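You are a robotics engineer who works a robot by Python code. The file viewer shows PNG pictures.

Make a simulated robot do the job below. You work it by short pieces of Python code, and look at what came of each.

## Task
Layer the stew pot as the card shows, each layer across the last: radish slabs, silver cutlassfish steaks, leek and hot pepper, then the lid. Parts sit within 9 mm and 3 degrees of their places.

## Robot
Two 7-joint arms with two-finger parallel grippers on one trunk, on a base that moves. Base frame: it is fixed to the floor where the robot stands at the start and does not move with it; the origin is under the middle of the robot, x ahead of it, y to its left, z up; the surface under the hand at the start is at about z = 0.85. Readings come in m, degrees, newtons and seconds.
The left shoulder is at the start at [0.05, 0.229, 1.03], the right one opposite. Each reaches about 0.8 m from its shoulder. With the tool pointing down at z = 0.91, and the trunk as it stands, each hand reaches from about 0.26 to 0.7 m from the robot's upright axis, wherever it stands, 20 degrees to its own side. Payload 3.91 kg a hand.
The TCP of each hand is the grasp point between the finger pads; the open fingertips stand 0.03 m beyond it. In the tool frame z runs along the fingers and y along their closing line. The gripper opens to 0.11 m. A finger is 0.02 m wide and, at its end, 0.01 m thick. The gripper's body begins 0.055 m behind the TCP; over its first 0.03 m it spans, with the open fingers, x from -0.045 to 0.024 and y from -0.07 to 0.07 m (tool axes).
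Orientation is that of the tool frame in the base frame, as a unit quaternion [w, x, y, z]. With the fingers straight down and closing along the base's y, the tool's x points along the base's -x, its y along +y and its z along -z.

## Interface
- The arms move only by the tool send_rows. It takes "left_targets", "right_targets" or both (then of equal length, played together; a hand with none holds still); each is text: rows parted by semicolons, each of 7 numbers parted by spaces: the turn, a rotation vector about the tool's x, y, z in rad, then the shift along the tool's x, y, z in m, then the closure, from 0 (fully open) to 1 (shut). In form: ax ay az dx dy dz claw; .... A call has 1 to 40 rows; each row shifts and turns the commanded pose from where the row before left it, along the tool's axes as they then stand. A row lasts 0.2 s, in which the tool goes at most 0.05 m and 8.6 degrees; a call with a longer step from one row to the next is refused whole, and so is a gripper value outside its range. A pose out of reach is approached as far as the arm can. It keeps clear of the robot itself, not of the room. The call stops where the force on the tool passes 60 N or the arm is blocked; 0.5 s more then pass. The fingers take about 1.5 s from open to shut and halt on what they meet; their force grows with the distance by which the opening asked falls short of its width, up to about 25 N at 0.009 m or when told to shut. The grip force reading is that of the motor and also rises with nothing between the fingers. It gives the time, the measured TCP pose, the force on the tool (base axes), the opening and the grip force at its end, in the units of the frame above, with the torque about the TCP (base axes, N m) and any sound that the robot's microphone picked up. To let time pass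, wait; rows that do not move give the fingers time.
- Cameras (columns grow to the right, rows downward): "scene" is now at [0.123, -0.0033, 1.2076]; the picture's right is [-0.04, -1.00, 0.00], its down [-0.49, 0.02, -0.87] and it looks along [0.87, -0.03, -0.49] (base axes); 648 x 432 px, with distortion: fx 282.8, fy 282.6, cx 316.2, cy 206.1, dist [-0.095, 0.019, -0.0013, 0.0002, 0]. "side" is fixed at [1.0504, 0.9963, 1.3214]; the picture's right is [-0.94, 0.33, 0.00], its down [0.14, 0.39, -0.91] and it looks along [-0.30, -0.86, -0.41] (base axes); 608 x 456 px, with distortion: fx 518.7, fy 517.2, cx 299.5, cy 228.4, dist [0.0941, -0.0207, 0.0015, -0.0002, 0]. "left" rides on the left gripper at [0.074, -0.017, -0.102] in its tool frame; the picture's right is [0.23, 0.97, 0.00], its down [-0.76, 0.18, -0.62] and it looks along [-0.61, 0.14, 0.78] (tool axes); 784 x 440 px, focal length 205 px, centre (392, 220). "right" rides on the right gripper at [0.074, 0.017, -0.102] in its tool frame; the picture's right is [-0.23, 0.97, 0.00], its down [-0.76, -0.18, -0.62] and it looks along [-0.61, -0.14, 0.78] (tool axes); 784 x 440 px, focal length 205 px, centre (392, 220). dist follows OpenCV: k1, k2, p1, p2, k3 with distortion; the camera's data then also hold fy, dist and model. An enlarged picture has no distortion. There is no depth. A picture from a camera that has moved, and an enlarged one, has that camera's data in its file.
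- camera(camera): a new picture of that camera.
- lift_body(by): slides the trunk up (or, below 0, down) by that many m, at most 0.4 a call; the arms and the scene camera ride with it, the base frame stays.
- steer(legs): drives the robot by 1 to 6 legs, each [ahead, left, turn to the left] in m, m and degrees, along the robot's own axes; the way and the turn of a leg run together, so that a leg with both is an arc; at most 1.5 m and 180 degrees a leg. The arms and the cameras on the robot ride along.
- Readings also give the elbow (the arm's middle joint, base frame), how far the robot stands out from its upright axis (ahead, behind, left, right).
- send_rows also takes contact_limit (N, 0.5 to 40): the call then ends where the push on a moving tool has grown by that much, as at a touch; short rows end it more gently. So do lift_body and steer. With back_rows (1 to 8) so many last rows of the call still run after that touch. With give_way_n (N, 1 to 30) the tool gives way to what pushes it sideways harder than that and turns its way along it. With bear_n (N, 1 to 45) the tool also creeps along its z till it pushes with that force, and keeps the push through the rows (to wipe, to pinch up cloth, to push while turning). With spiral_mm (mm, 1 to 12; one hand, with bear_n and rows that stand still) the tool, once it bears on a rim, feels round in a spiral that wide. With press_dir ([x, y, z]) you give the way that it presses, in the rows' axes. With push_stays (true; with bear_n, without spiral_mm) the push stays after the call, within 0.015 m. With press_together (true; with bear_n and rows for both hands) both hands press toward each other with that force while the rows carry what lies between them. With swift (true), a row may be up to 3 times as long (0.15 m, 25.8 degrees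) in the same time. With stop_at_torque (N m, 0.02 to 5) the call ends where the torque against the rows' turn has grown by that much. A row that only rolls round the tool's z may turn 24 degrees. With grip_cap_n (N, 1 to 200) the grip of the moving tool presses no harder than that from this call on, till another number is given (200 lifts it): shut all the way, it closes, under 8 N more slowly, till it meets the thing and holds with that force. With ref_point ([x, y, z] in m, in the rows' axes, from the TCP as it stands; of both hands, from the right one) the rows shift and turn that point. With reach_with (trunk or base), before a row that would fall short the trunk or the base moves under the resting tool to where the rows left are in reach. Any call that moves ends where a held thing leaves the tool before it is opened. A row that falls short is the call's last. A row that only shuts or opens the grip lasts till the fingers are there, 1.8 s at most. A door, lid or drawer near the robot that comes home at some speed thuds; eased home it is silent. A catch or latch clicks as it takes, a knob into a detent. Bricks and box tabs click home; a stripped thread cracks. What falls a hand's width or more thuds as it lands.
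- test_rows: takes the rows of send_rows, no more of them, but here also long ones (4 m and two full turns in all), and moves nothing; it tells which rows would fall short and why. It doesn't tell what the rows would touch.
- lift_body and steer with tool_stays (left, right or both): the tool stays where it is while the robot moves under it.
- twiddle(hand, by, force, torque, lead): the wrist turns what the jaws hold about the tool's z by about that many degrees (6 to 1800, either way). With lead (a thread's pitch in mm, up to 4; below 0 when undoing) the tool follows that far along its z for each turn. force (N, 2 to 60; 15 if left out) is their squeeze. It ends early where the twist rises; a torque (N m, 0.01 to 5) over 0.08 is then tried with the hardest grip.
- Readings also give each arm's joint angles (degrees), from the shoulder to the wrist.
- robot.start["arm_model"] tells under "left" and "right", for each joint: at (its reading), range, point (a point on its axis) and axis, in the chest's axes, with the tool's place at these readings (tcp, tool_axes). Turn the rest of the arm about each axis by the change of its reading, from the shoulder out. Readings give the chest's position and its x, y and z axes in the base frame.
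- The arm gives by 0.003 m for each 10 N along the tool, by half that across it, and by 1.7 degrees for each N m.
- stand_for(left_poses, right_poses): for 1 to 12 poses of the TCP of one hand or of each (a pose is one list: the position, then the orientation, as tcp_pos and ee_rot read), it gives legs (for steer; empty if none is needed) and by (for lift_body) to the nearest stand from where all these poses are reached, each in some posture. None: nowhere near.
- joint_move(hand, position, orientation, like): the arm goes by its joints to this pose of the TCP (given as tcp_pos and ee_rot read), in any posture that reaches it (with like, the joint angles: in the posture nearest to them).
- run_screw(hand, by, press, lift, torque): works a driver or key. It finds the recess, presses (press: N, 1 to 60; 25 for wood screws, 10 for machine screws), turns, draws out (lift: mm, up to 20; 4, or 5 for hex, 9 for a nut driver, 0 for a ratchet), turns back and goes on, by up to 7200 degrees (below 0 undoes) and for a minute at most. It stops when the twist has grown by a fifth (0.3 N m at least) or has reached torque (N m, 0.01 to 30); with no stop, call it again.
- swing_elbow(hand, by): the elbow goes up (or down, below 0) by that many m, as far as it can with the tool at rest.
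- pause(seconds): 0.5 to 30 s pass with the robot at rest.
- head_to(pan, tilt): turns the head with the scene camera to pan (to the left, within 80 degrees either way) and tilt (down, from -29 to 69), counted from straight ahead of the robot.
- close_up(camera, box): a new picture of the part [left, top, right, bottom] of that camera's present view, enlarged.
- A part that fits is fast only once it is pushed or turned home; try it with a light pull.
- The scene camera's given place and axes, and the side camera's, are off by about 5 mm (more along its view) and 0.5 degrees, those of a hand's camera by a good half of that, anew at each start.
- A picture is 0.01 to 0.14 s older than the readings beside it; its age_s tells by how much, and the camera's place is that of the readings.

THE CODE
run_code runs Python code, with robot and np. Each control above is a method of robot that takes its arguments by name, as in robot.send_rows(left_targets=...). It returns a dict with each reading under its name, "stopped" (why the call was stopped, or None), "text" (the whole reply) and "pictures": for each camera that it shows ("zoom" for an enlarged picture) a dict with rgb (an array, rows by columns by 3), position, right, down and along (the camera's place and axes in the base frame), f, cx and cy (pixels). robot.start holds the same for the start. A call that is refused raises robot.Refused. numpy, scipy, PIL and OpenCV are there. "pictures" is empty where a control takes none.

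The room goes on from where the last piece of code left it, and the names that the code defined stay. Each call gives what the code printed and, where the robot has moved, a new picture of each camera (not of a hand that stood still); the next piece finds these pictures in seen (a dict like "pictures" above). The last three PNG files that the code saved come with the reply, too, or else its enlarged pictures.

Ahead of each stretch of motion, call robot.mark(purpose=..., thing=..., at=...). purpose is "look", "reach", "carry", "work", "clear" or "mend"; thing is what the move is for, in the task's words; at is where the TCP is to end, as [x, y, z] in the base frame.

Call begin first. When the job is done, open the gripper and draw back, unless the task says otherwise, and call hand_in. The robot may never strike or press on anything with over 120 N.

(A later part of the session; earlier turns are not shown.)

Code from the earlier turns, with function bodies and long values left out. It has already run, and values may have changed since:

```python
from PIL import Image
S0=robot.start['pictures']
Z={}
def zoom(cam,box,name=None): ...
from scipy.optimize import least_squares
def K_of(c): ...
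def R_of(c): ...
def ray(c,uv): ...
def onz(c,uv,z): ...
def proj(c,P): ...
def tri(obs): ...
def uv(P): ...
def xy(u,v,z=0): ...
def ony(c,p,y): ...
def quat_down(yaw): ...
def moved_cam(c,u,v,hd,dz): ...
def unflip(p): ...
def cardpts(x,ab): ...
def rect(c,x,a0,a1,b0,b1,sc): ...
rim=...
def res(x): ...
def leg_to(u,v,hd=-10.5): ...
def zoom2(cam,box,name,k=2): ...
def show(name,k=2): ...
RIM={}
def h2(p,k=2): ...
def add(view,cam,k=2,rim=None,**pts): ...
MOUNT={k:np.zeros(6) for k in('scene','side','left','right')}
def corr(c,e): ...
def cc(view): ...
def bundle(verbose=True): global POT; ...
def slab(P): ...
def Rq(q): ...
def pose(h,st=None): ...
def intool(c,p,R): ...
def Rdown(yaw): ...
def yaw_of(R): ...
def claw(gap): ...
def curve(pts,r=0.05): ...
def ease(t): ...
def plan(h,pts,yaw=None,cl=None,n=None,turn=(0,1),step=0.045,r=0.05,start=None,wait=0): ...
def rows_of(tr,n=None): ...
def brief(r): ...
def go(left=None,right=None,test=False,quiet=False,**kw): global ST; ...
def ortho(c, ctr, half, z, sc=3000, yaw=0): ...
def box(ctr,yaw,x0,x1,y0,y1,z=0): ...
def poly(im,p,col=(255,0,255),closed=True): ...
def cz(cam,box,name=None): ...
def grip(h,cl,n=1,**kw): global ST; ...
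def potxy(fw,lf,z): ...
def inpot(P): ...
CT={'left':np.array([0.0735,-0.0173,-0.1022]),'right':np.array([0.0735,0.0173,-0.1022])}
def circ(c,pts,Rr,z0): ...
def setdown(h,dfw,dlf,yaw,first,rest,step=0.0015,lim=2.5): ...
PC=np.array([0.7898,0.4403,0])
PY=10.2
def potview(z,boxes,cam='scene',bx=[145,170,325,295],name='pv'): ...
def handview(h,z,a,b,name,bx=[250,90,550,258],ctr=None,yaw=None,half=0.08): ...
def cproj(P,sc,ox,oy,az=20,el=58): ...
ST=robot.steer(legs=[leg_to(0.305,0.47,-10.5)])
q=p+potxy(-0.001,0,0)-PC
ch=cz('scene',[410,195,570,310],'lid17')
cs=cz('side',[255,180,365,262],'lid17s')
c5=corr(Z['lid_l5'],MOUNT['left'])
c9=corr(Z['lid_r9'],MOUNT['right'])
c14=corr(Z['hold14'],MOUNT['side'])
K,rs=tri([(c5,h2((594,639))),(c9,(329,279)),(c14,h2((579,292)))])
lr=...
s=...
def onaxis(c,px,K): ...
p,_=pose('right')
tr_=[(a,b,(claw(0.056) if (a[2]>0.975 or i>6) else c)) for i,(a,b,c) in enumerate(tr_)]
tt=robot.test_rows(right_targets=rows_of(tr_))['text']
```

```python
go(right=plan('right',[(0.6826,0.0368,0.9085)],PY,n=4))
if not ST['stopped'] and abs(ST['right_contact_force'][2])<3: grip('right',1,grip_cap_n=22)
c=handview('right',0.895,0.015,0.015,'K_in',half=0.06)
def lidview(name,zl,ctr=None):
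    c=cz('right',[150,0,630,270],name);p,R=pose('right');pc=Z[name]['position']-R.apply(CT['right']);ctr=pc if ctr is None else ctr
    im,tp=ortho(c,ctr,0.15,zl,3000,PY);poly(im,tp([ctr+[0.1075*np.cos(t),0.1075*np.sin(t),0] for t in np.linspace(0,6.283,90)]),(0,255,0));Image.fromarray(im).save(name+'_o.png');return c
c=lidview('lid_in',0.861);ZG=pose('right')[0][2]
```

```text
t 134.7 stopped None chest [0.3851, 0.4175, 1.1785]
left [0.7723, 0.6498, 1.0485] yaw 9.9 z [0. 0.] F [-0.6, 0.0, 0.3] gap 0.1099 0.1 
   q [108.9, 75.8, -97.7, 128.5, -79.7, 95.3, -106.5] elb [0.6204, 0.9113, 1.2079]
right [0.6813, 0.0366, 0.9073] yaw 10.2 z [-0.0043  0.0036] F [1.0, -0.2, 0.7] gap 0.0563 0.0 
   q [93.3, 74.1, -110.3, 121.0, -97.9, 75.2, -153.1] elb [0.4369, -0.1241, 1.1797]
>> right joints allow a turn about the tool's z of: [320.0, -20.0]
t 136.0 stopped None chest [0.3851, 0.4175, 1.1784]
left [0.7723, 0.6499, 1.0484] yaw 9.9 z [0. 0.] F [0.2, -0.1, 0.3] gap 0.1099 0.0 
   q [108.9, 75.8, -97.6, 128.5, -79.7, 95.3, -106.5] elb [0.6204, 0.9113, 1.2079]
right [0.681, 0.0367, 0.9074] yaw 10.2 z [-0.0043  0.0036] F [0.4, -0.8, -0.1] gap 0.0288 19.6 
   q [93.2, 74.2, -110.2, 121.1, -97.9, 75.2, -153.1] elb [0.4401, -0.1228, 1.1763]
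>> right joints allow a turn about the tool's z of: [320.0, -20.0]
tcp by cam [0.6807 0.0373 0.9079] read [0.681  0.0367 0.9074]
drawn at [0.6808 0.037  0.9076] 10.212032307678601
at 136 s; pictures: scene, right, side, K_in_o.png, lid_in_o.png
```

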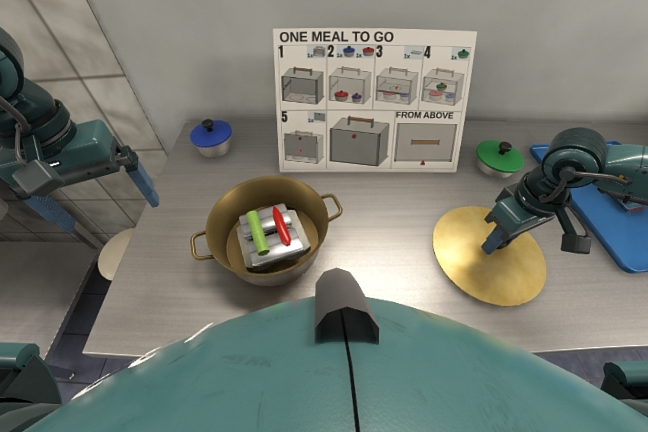

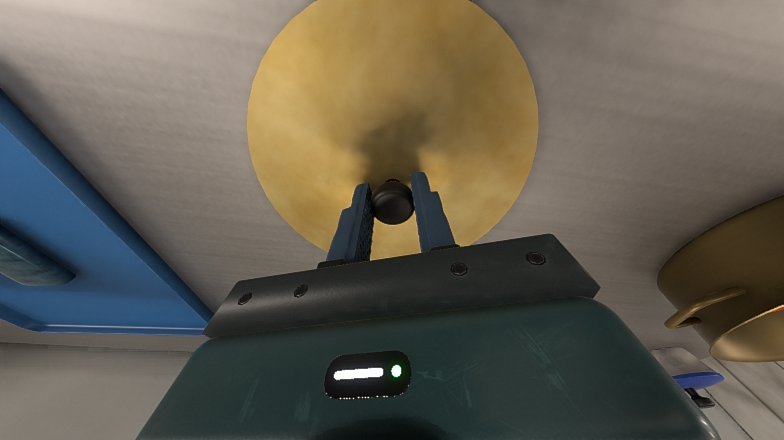

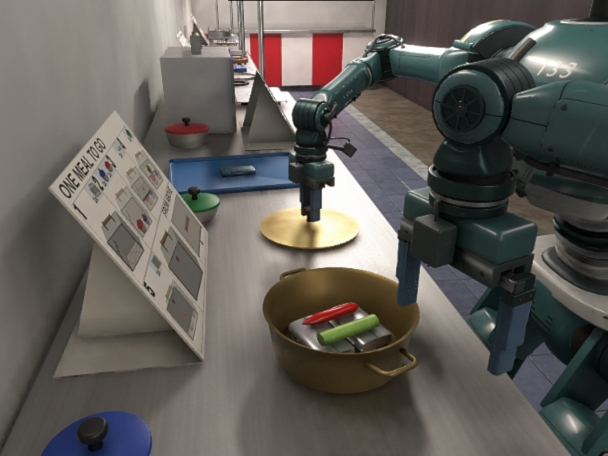

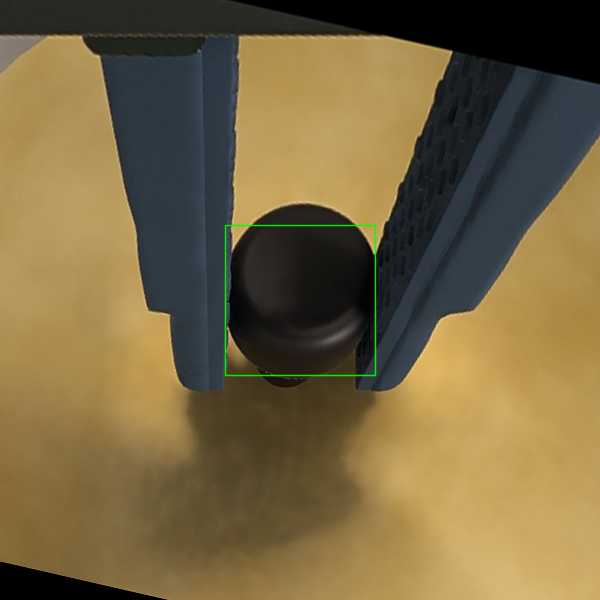

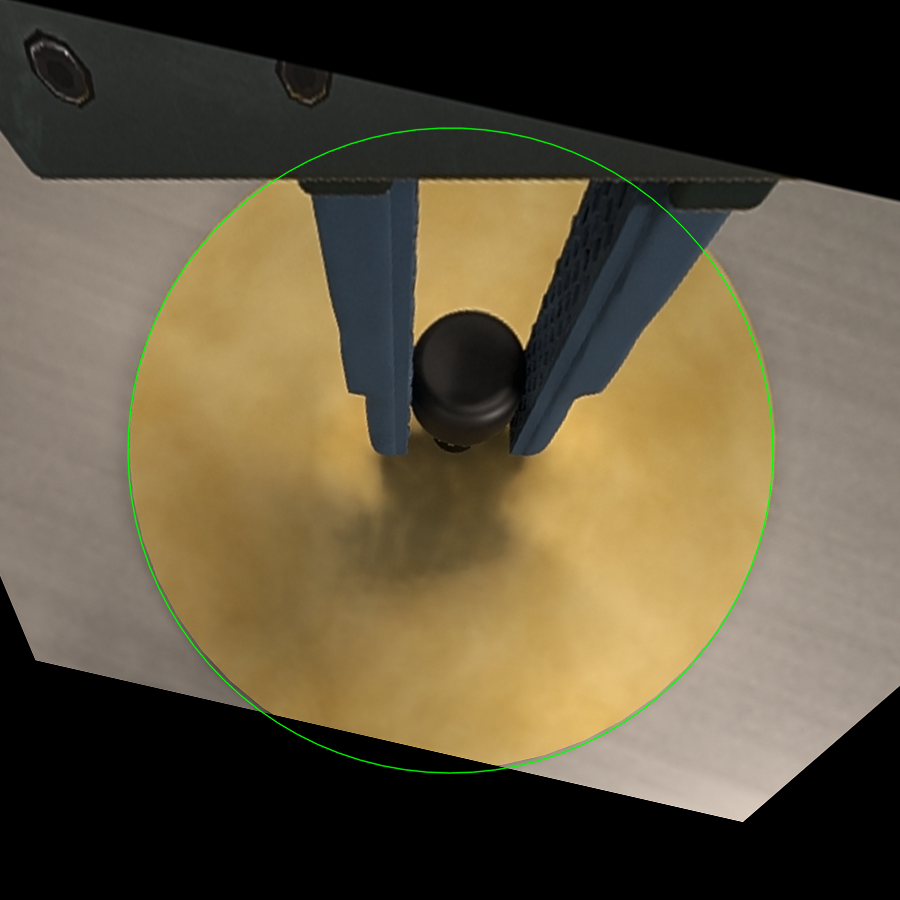

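```python
robot.mark(purpose='carry',thing='lid',at=potxy(-0.0015,0,0.974).tolist())
p,_=pose('right')
tr_=plan('right',[(p[0],p[1],1.02),potxy(-0.0015,0,1.03),potxy(-0.0015,0,0.994)],PY,r=0.05,step=0.042)
go(right=tr_)
c=lidview('lid_pre',pose('right')[0][2]-0.0465,PC)
zoom2('side',[245,215,445,365],'lid_pre_s')
zoom2('scene',[175,150,365,277],'lid_pre_h')
```

```text
t 140.6 stopped None chest [0.3852, 0.4175, 1.1788]
left [0.7723, 0.6499, 1.0484] yaw 9.9 z [0. 0.] F [-0.1, 0.2, -0.2] gap 0.1099 0.1 
   q [108.8, 75.8, -97.7, 128.5, -79.8, 95.3, -106.5] elb [0.6204, 0.9113, 1.2079]
right [0.7895, 0.4405, 0.9919] yaw 10.2 z [-0.0015 -0.0062] F [0.3, 0.2, -0.9] gap 0.0288 20.2 
   q [98.1, -1.8, -98.2, 86.2, -81.4, 82.5, -113.9] elb [0.6993, 0.157, 1.2182]
>> right joints allow a turn about the tool's z of: [310.0, -50.0]
at 141 s; pictures: scene, right, side, lid_pre_o.png, lid_pre_s.png, lid_pre_h.png
```

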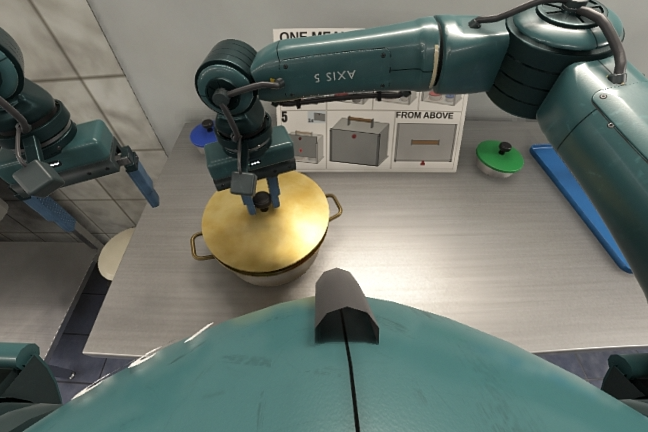

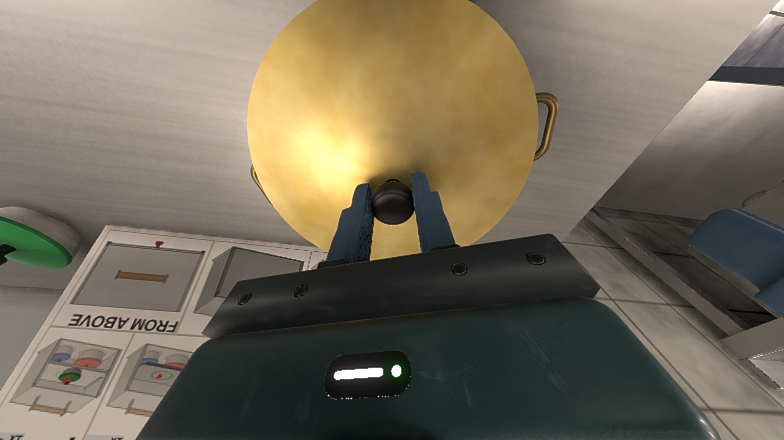

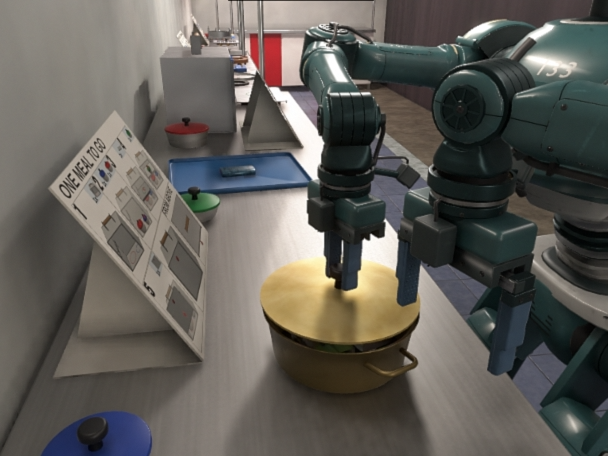

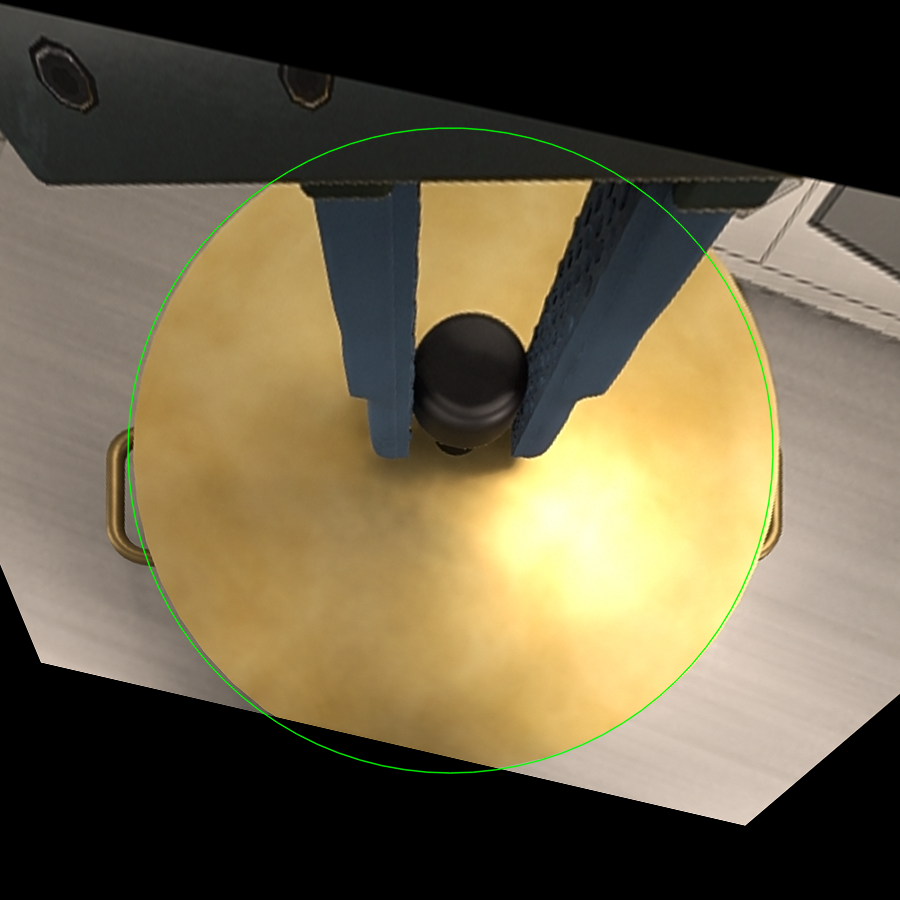

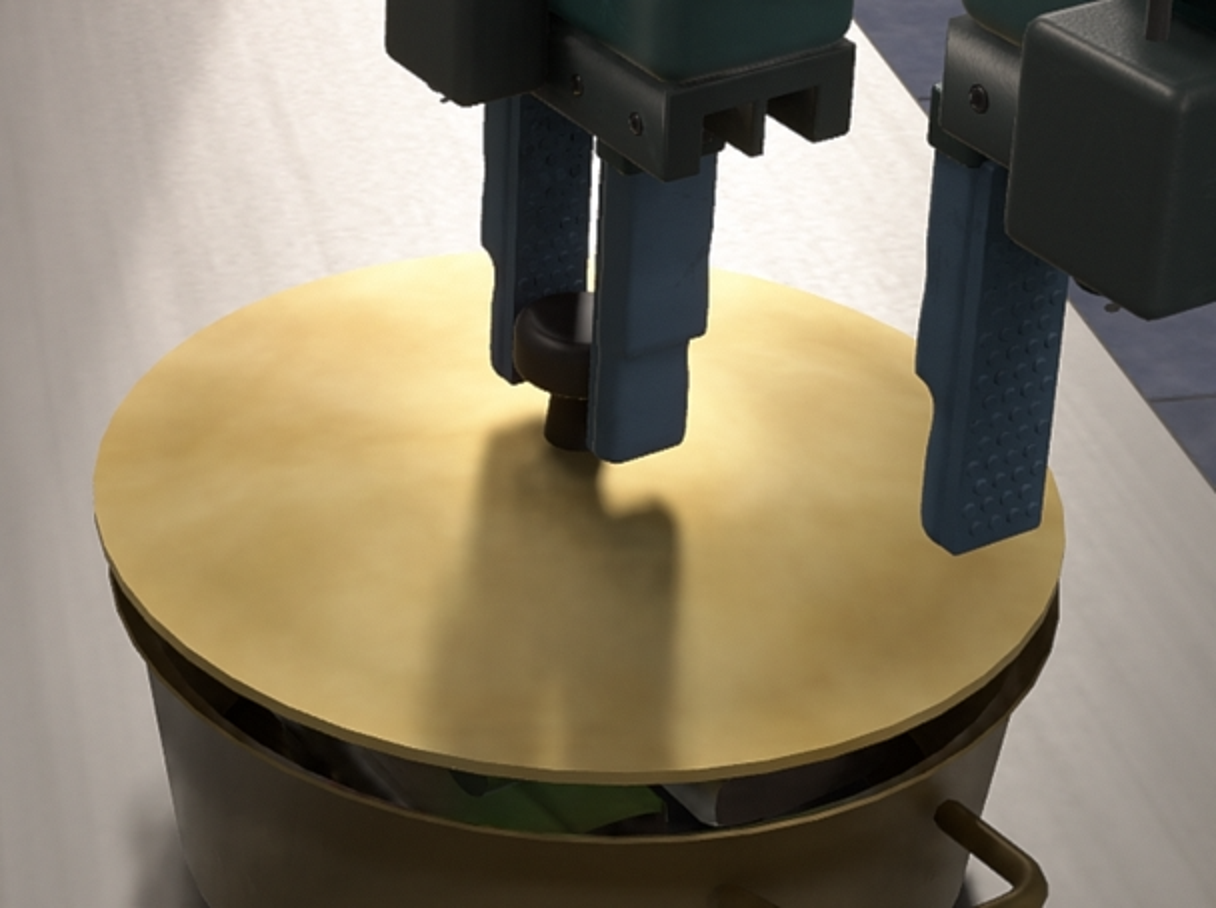

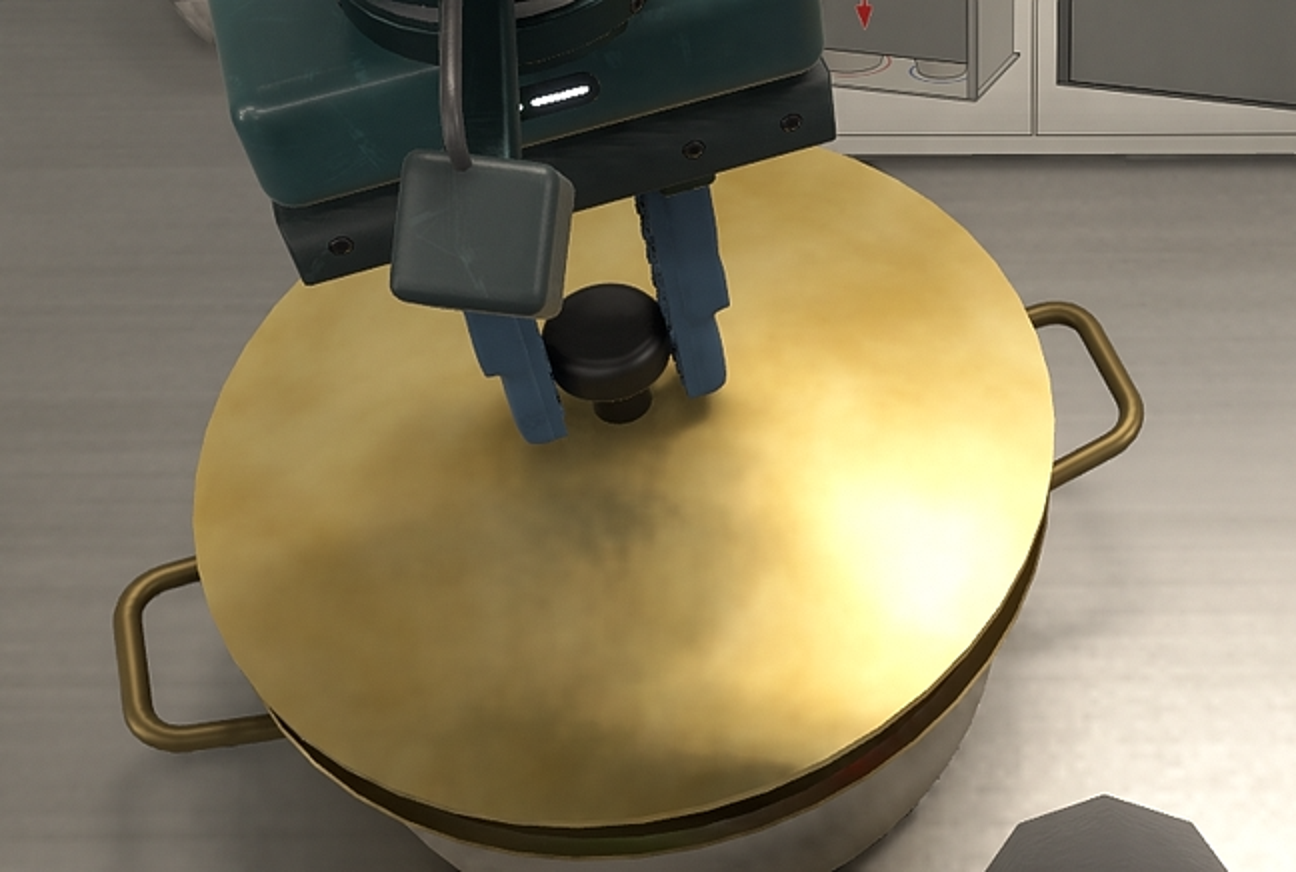

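```python
cs=corr(Z['lid_pre_s'],MOUNT['side']);ch=corr(Z['lid_pre_h'],MOUNT['scene'])
def fit3(obs,z0):
    def res(x):
        n=np.array([x[4],x[5],1]);o=[]
        for c,p in obs:
            v=ray(c,p);P=c['position']+v*(((x[:3]-c['position'])@n)/(v@n))[:,None];o.append(np.linalg.norm(P-x[:3],axis=1)-x[3])
        return np.concatenate(o)
    s=least_squares(res,[PC[0],PC[1],z0,0.107,0,0]);return inpot(s.x[:3]),s.x[3],np.degrees(s.x[4:]),s.fun.std()
ls=h2([(93,480),(135,380),(240,305),(400,260),(850,311),(1064,540),(1010,657),(850,743),(630,773),(400,748),(200,660),(115,570)])
lh=h2([(193,510),(225,380),(290,290),(900,183),(1010,290),(1055,430),(1025,560),(900,713),(760,793),(580,827),(400,797),(260,695)])
print(fit3([(cs,ls),(ch,lh)],0.945))
for c,p in((cs,ls),(ch,lh)):x,e=circ(c,p,0.1075,0.945);print('lid',inpot(x),e)
x,e=circ(corr(Z['pot_s'],MOUNT['side']),rim['pot_s'],0.1075,0.925);print('rim side',inpot(x))
x,e=circ(corr(Z['pot7'],MOUNT['scene']),RIM['pot7'],0.1075,0.925);print('rim head',inpot(x))
print('handles head',inpot(onz(ch,h2([(1125,428),(1074,319),(146,727),(139,593)]),0.911).mean(0)))
```

```text
(array([ 0.0019, -0.0009,  0.9431]), np.float64(0.10857413441038032), array([-0.5563,  0.7617]), np.float64(0.00040437396518346936))
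lid [0.0083 0.0084 0.9502] 0.00104
lid [-0.0013 -0.0012  0.9472] 0.00049
rim side [-0.0005 -0.001   0.9243]
rim head [ 0.0006 -0.0003  0.9245]
handles head [-0.0003 -0.0006  0.911 ]
at 141 s; pictures: none, as the robot has not moved
```

```python
r=setdown('right',-0.0015,0.0005,10.2,0.008,0.0165,step=0.0015,lim=5)
zoom2('side',[245,230,445,380],'lid_on_s')
zoom2('scene',[175,160,365,287],'lid_on_h')
```

```text
t 143.2 stopped stopped in row 10 (right hand): the force on the tool changed by as much as was asked; the commanded pose now lies on the row's line, as far along as the tool got chest [0.3851, 0.4175, 1.1787]
left [0.7722, 0.6499, 1.0484] yaw 9.9 z [0. 0.] F [0.1, -0.7, 0.5] gap 0.1099 0.0 
   q [108.8, 75.8, -97.7, 128.5, -79.8, 95.3, -106.5] elb [0.6204, 0.9113, 1.2079]
right [0.7869, 0.4412, 0.9761] yaw 10.1 z [0.0016 0.0042] F [0.5, 0.2, 0.2] gap 0.0288 19.8 
   q [96.5, -1.7, -99.3, 87.0, -82.9, 80.7, -113.2] elb [0.7047, 0.1559, 1.2119]
>> right joints allow a turn about the tool's z of: [300.0, -60.0]
>> stopped in row 10 (right hand): the force on the tool changed by as much as was asked; the commanded pose now lies on the row's line, as far along as the tool got
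at 143 s; pictures: scene, right, side, lid_on_s.png, lid_on_h.png
```

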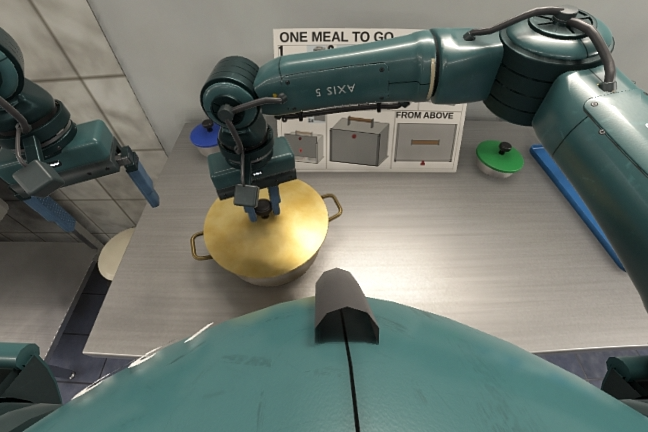

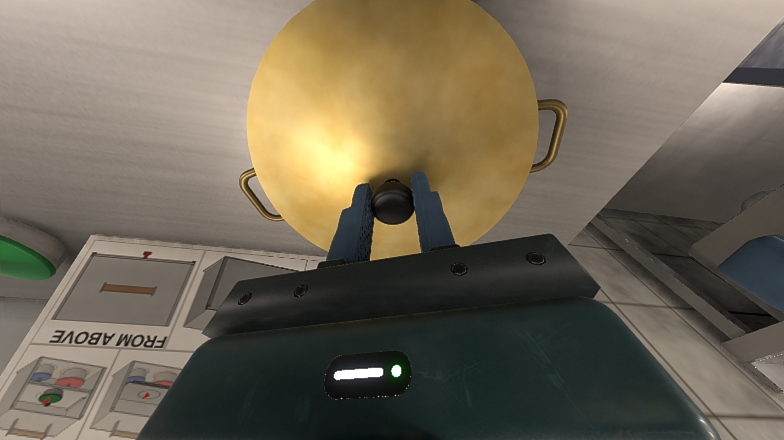

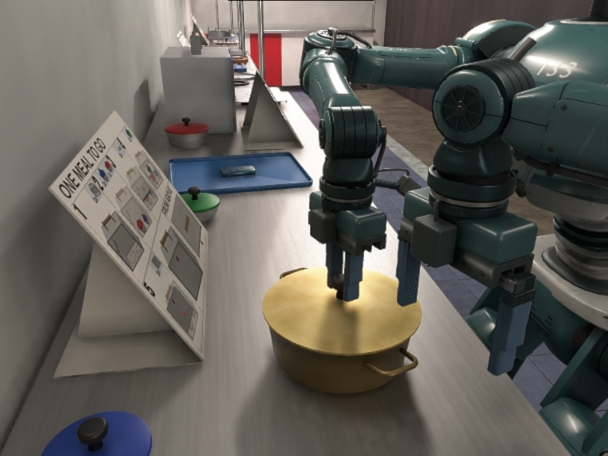

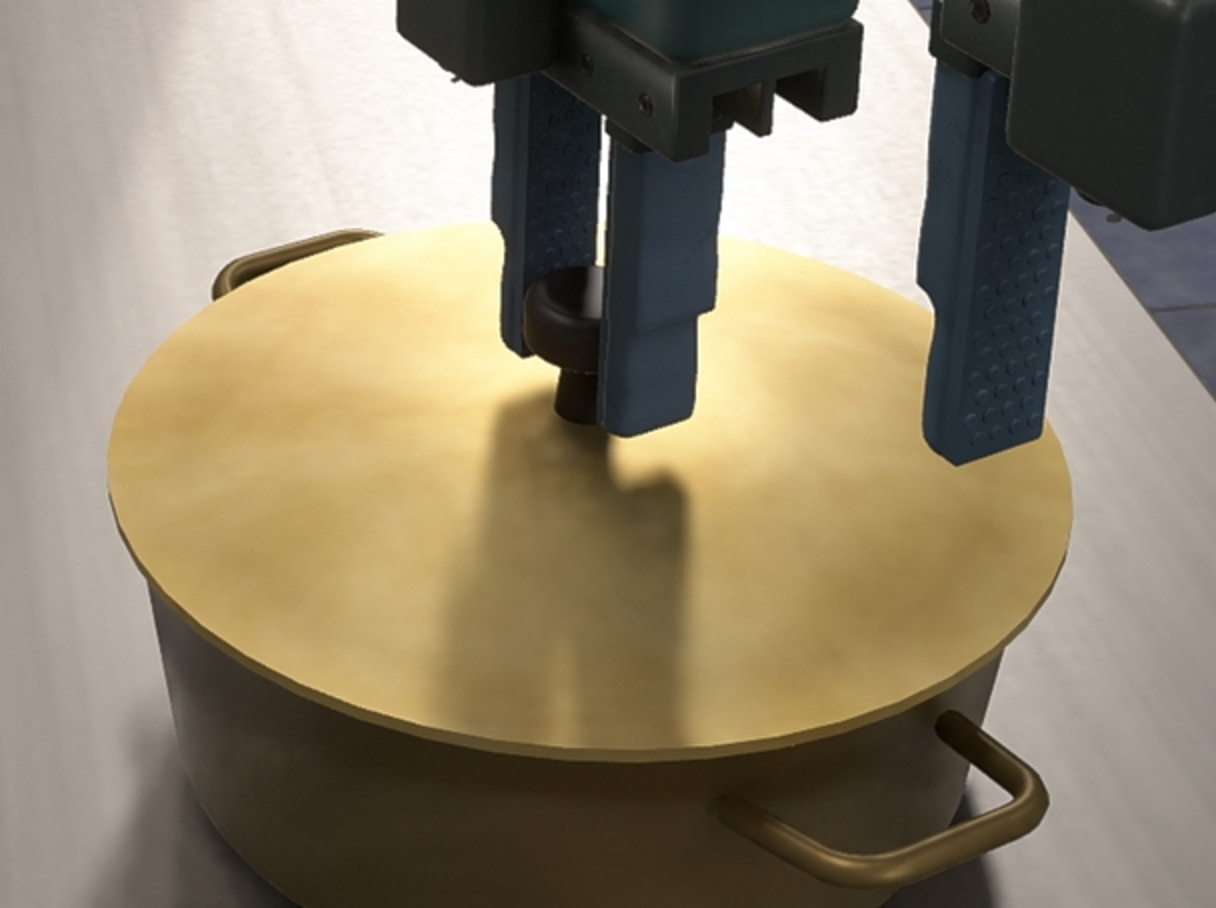

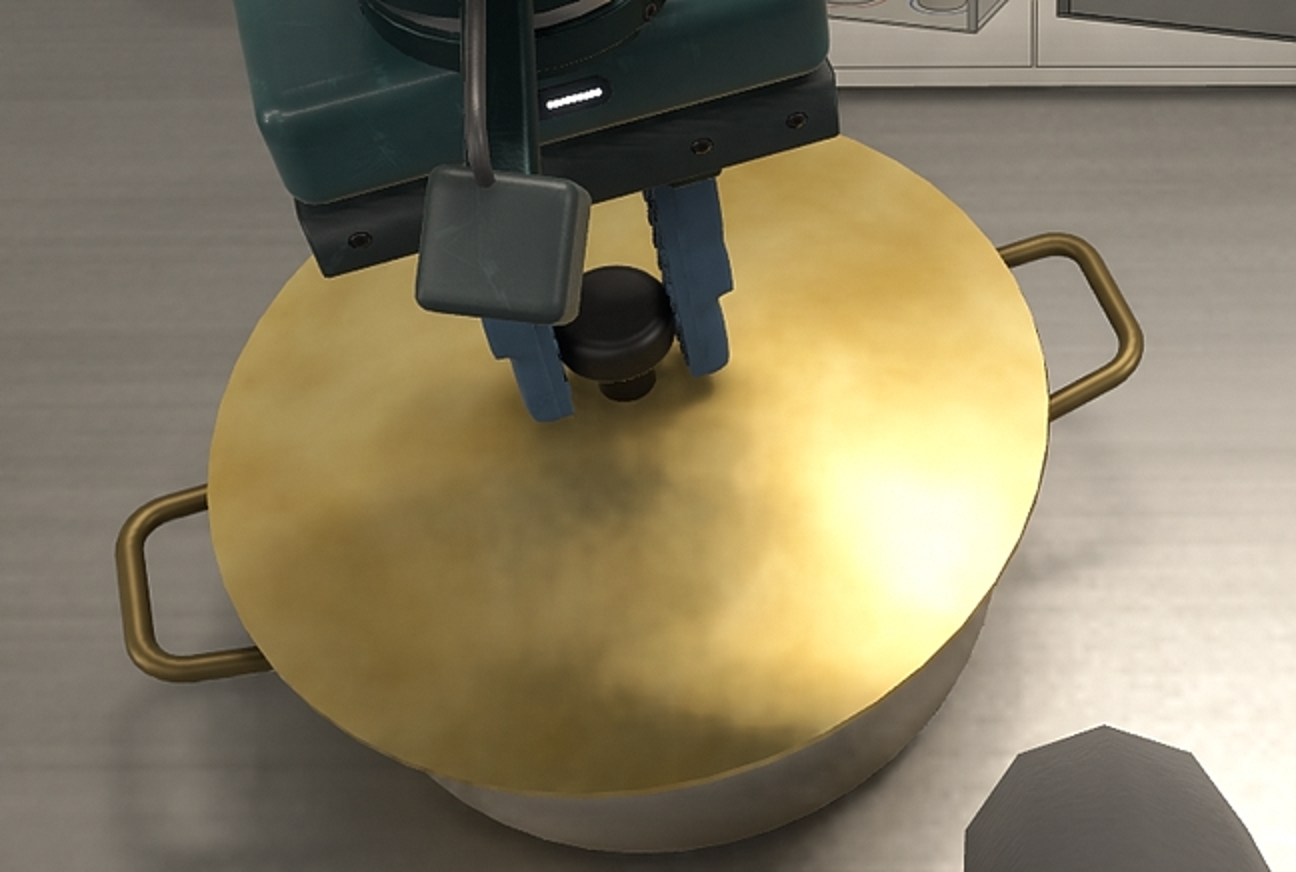

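```python
robot.mark(purpose='clear',thing='lid',at=xy(0.70,0.36,1.10).tolist())
grip('right',claw(0.05))
p,_=pose('right')
go(right=plan('right',[(p[0],p[1],1.07),xy(0.70,0.36,1.10)],PY,0.0,r=0.045))
c=potview(0.929,[],bx=[178,160,368,290],name='fin')
zoom2('side',[245,245,445,400],'fin_s')
d=np.abs(robot.camera(camera='side')['pictures']['side']['rgb'].astype(int)-S0['side']['rgb']).max(-1);Image.fromarray(np.clip(d*4,0,255).astype(np.uint8)).save('diff.png')
```

```text
t 143.7 stopped None chest [0.3851, 0.4175, 1.1788]
left [0.7723, 0.6498, 1.0484] yaw 9.9 z [0. 0.] F [0.4, 0.6, -0.6] gap 0.1099 0.1 
   q [108.8, 75.8, -97.7, 128.5, -79.8, 95.3, -106.5] elb [0.6204, 0.9113, 1.2079]
right [0.7869, 0.4412, 0.9761] yaw 10.1 z [0.0016 0.0042] F [0.1, 0.5, 0.2] gap 0.0497 0.0 
   q [96.5, -1.7, -99.3, 87.0, -82.9, 80.7, -113.2] elb [0.7047, 0.1559, 1.2119]
>> right joints allow a turn about the tool's z of: [300.0, -60.0]
t 146.3 stopped None chest [0.3851, 0.4175, 1.1788]
left [0.7723, 0.6499, 1.0484] yaw 9.9 z [0. 0.] F [-0.8, -0.7, -0.7] gap 0.1099 0.1 
   q [108.8, 75.8, -97.7, 128.5, -79.8, 95.3, -106.5] elb [0.6204, 0.9113, 1.2079]
right [0.7553, 0.2251, 1.0991] yaw 10.2 z [ 0.0004 -0.004 ] F [-0.3, 0.2, -0.1] gap 0.1101 0.1 
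   q [107.1, 37.5, -89.4, 110.5, -73.5, 95.6, -127.1] elb [0.6043, -0.0333, 1.2573]
>> right joints allow a turn about the tool's z of: [320.0, -40.0]
at 146 s; pictures: scene, right, side, fin_o.png, fin_s.png, diff.png
```

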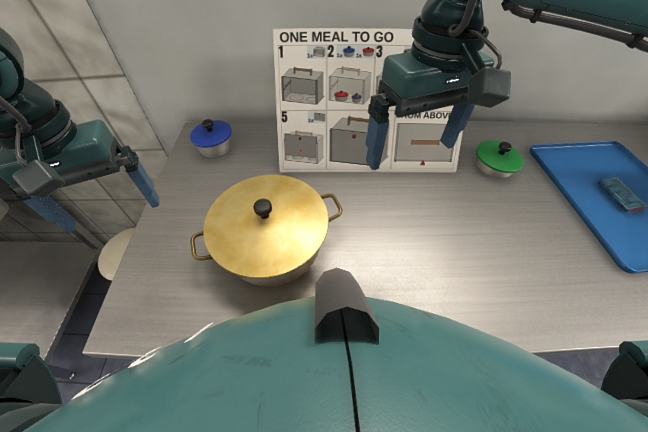

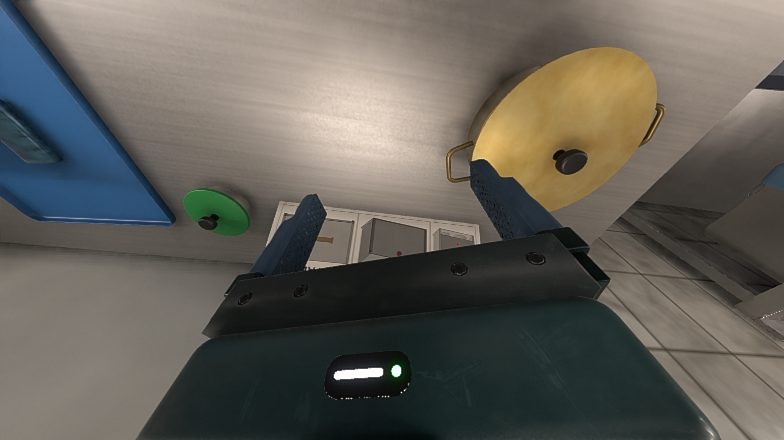

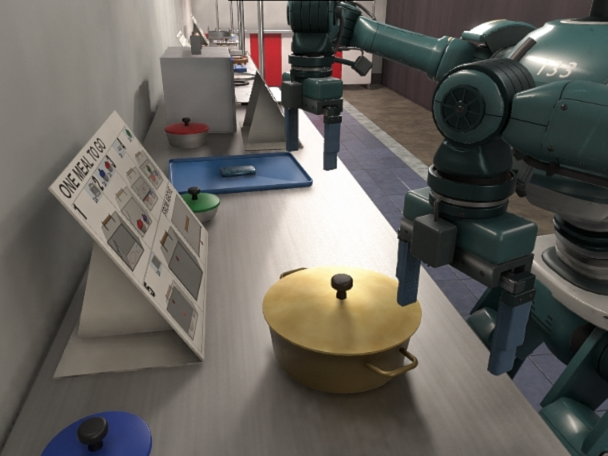

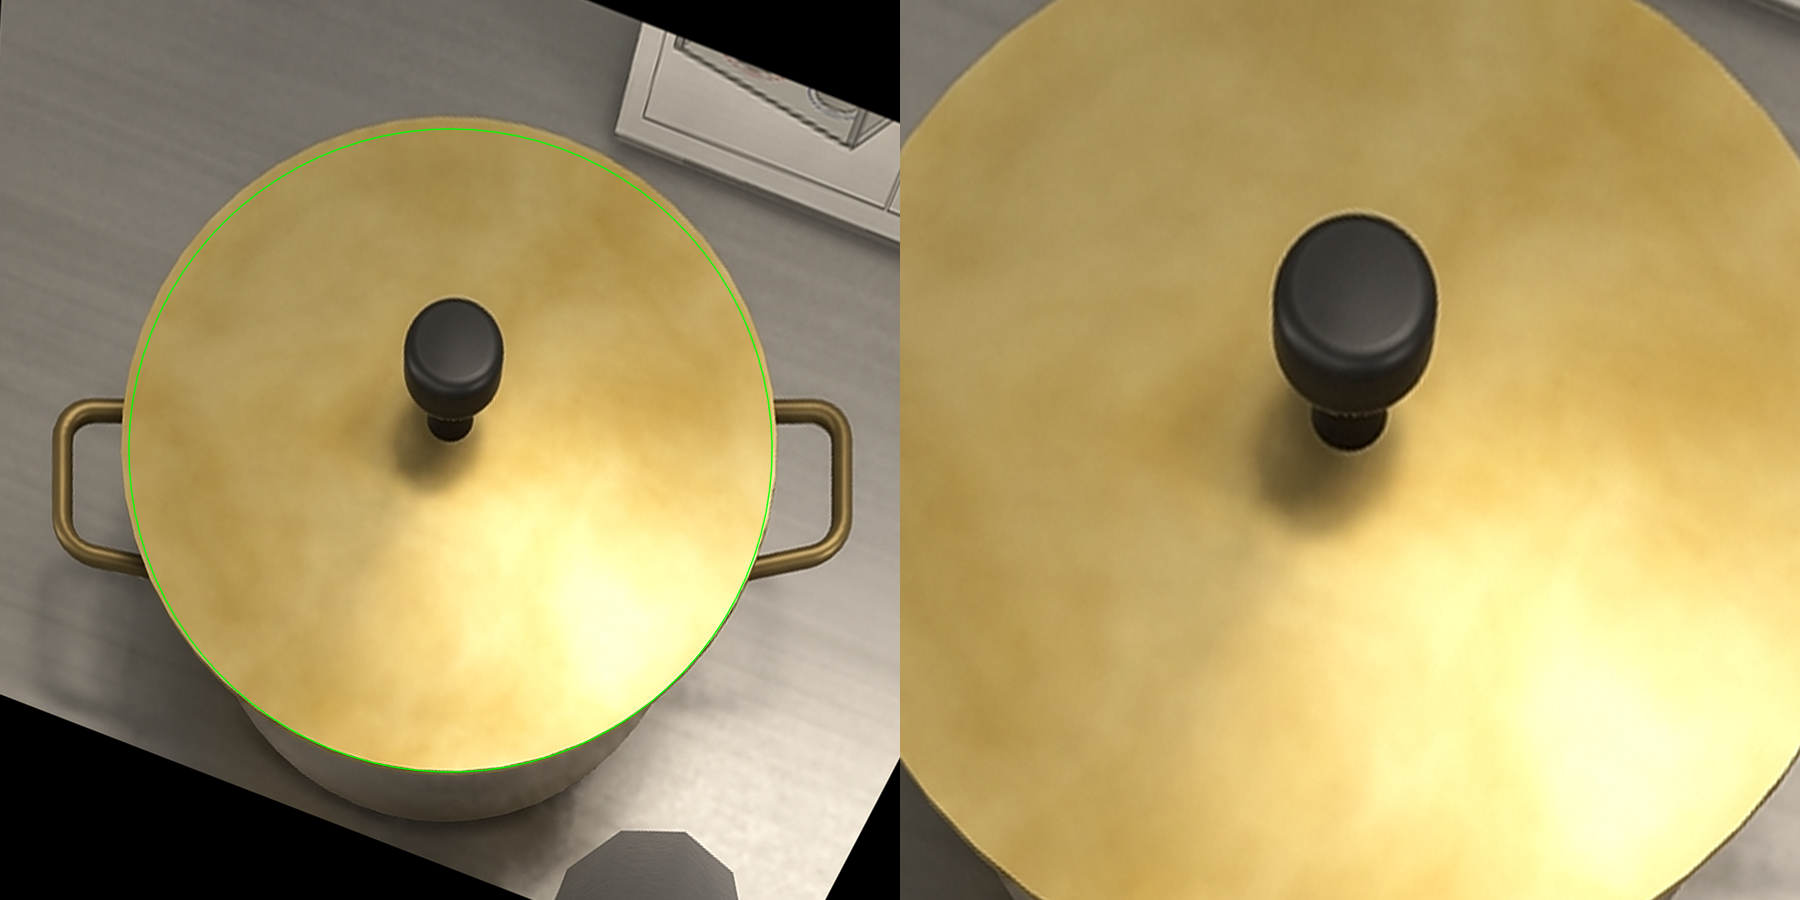

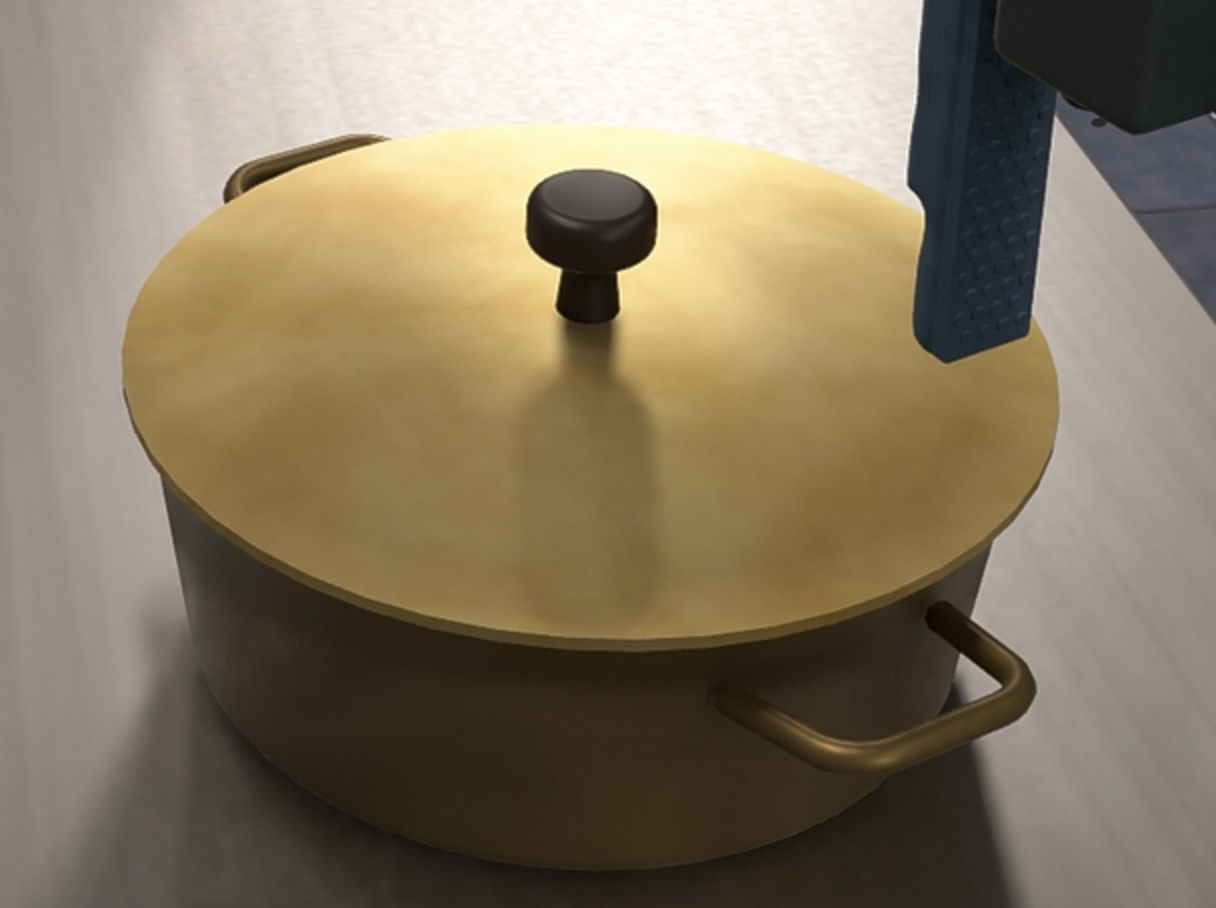

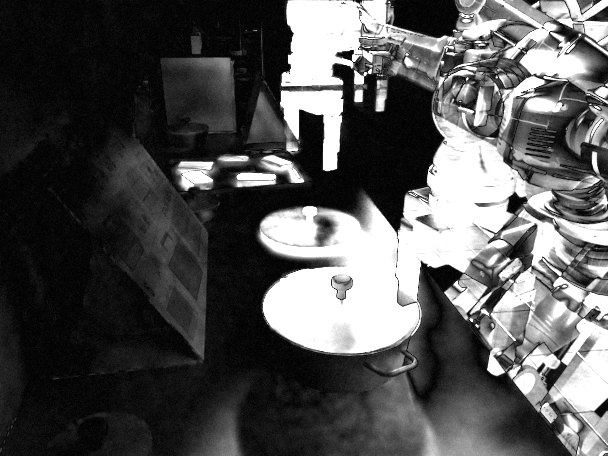

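Request:
hand_in()

```text
Handed in.
```

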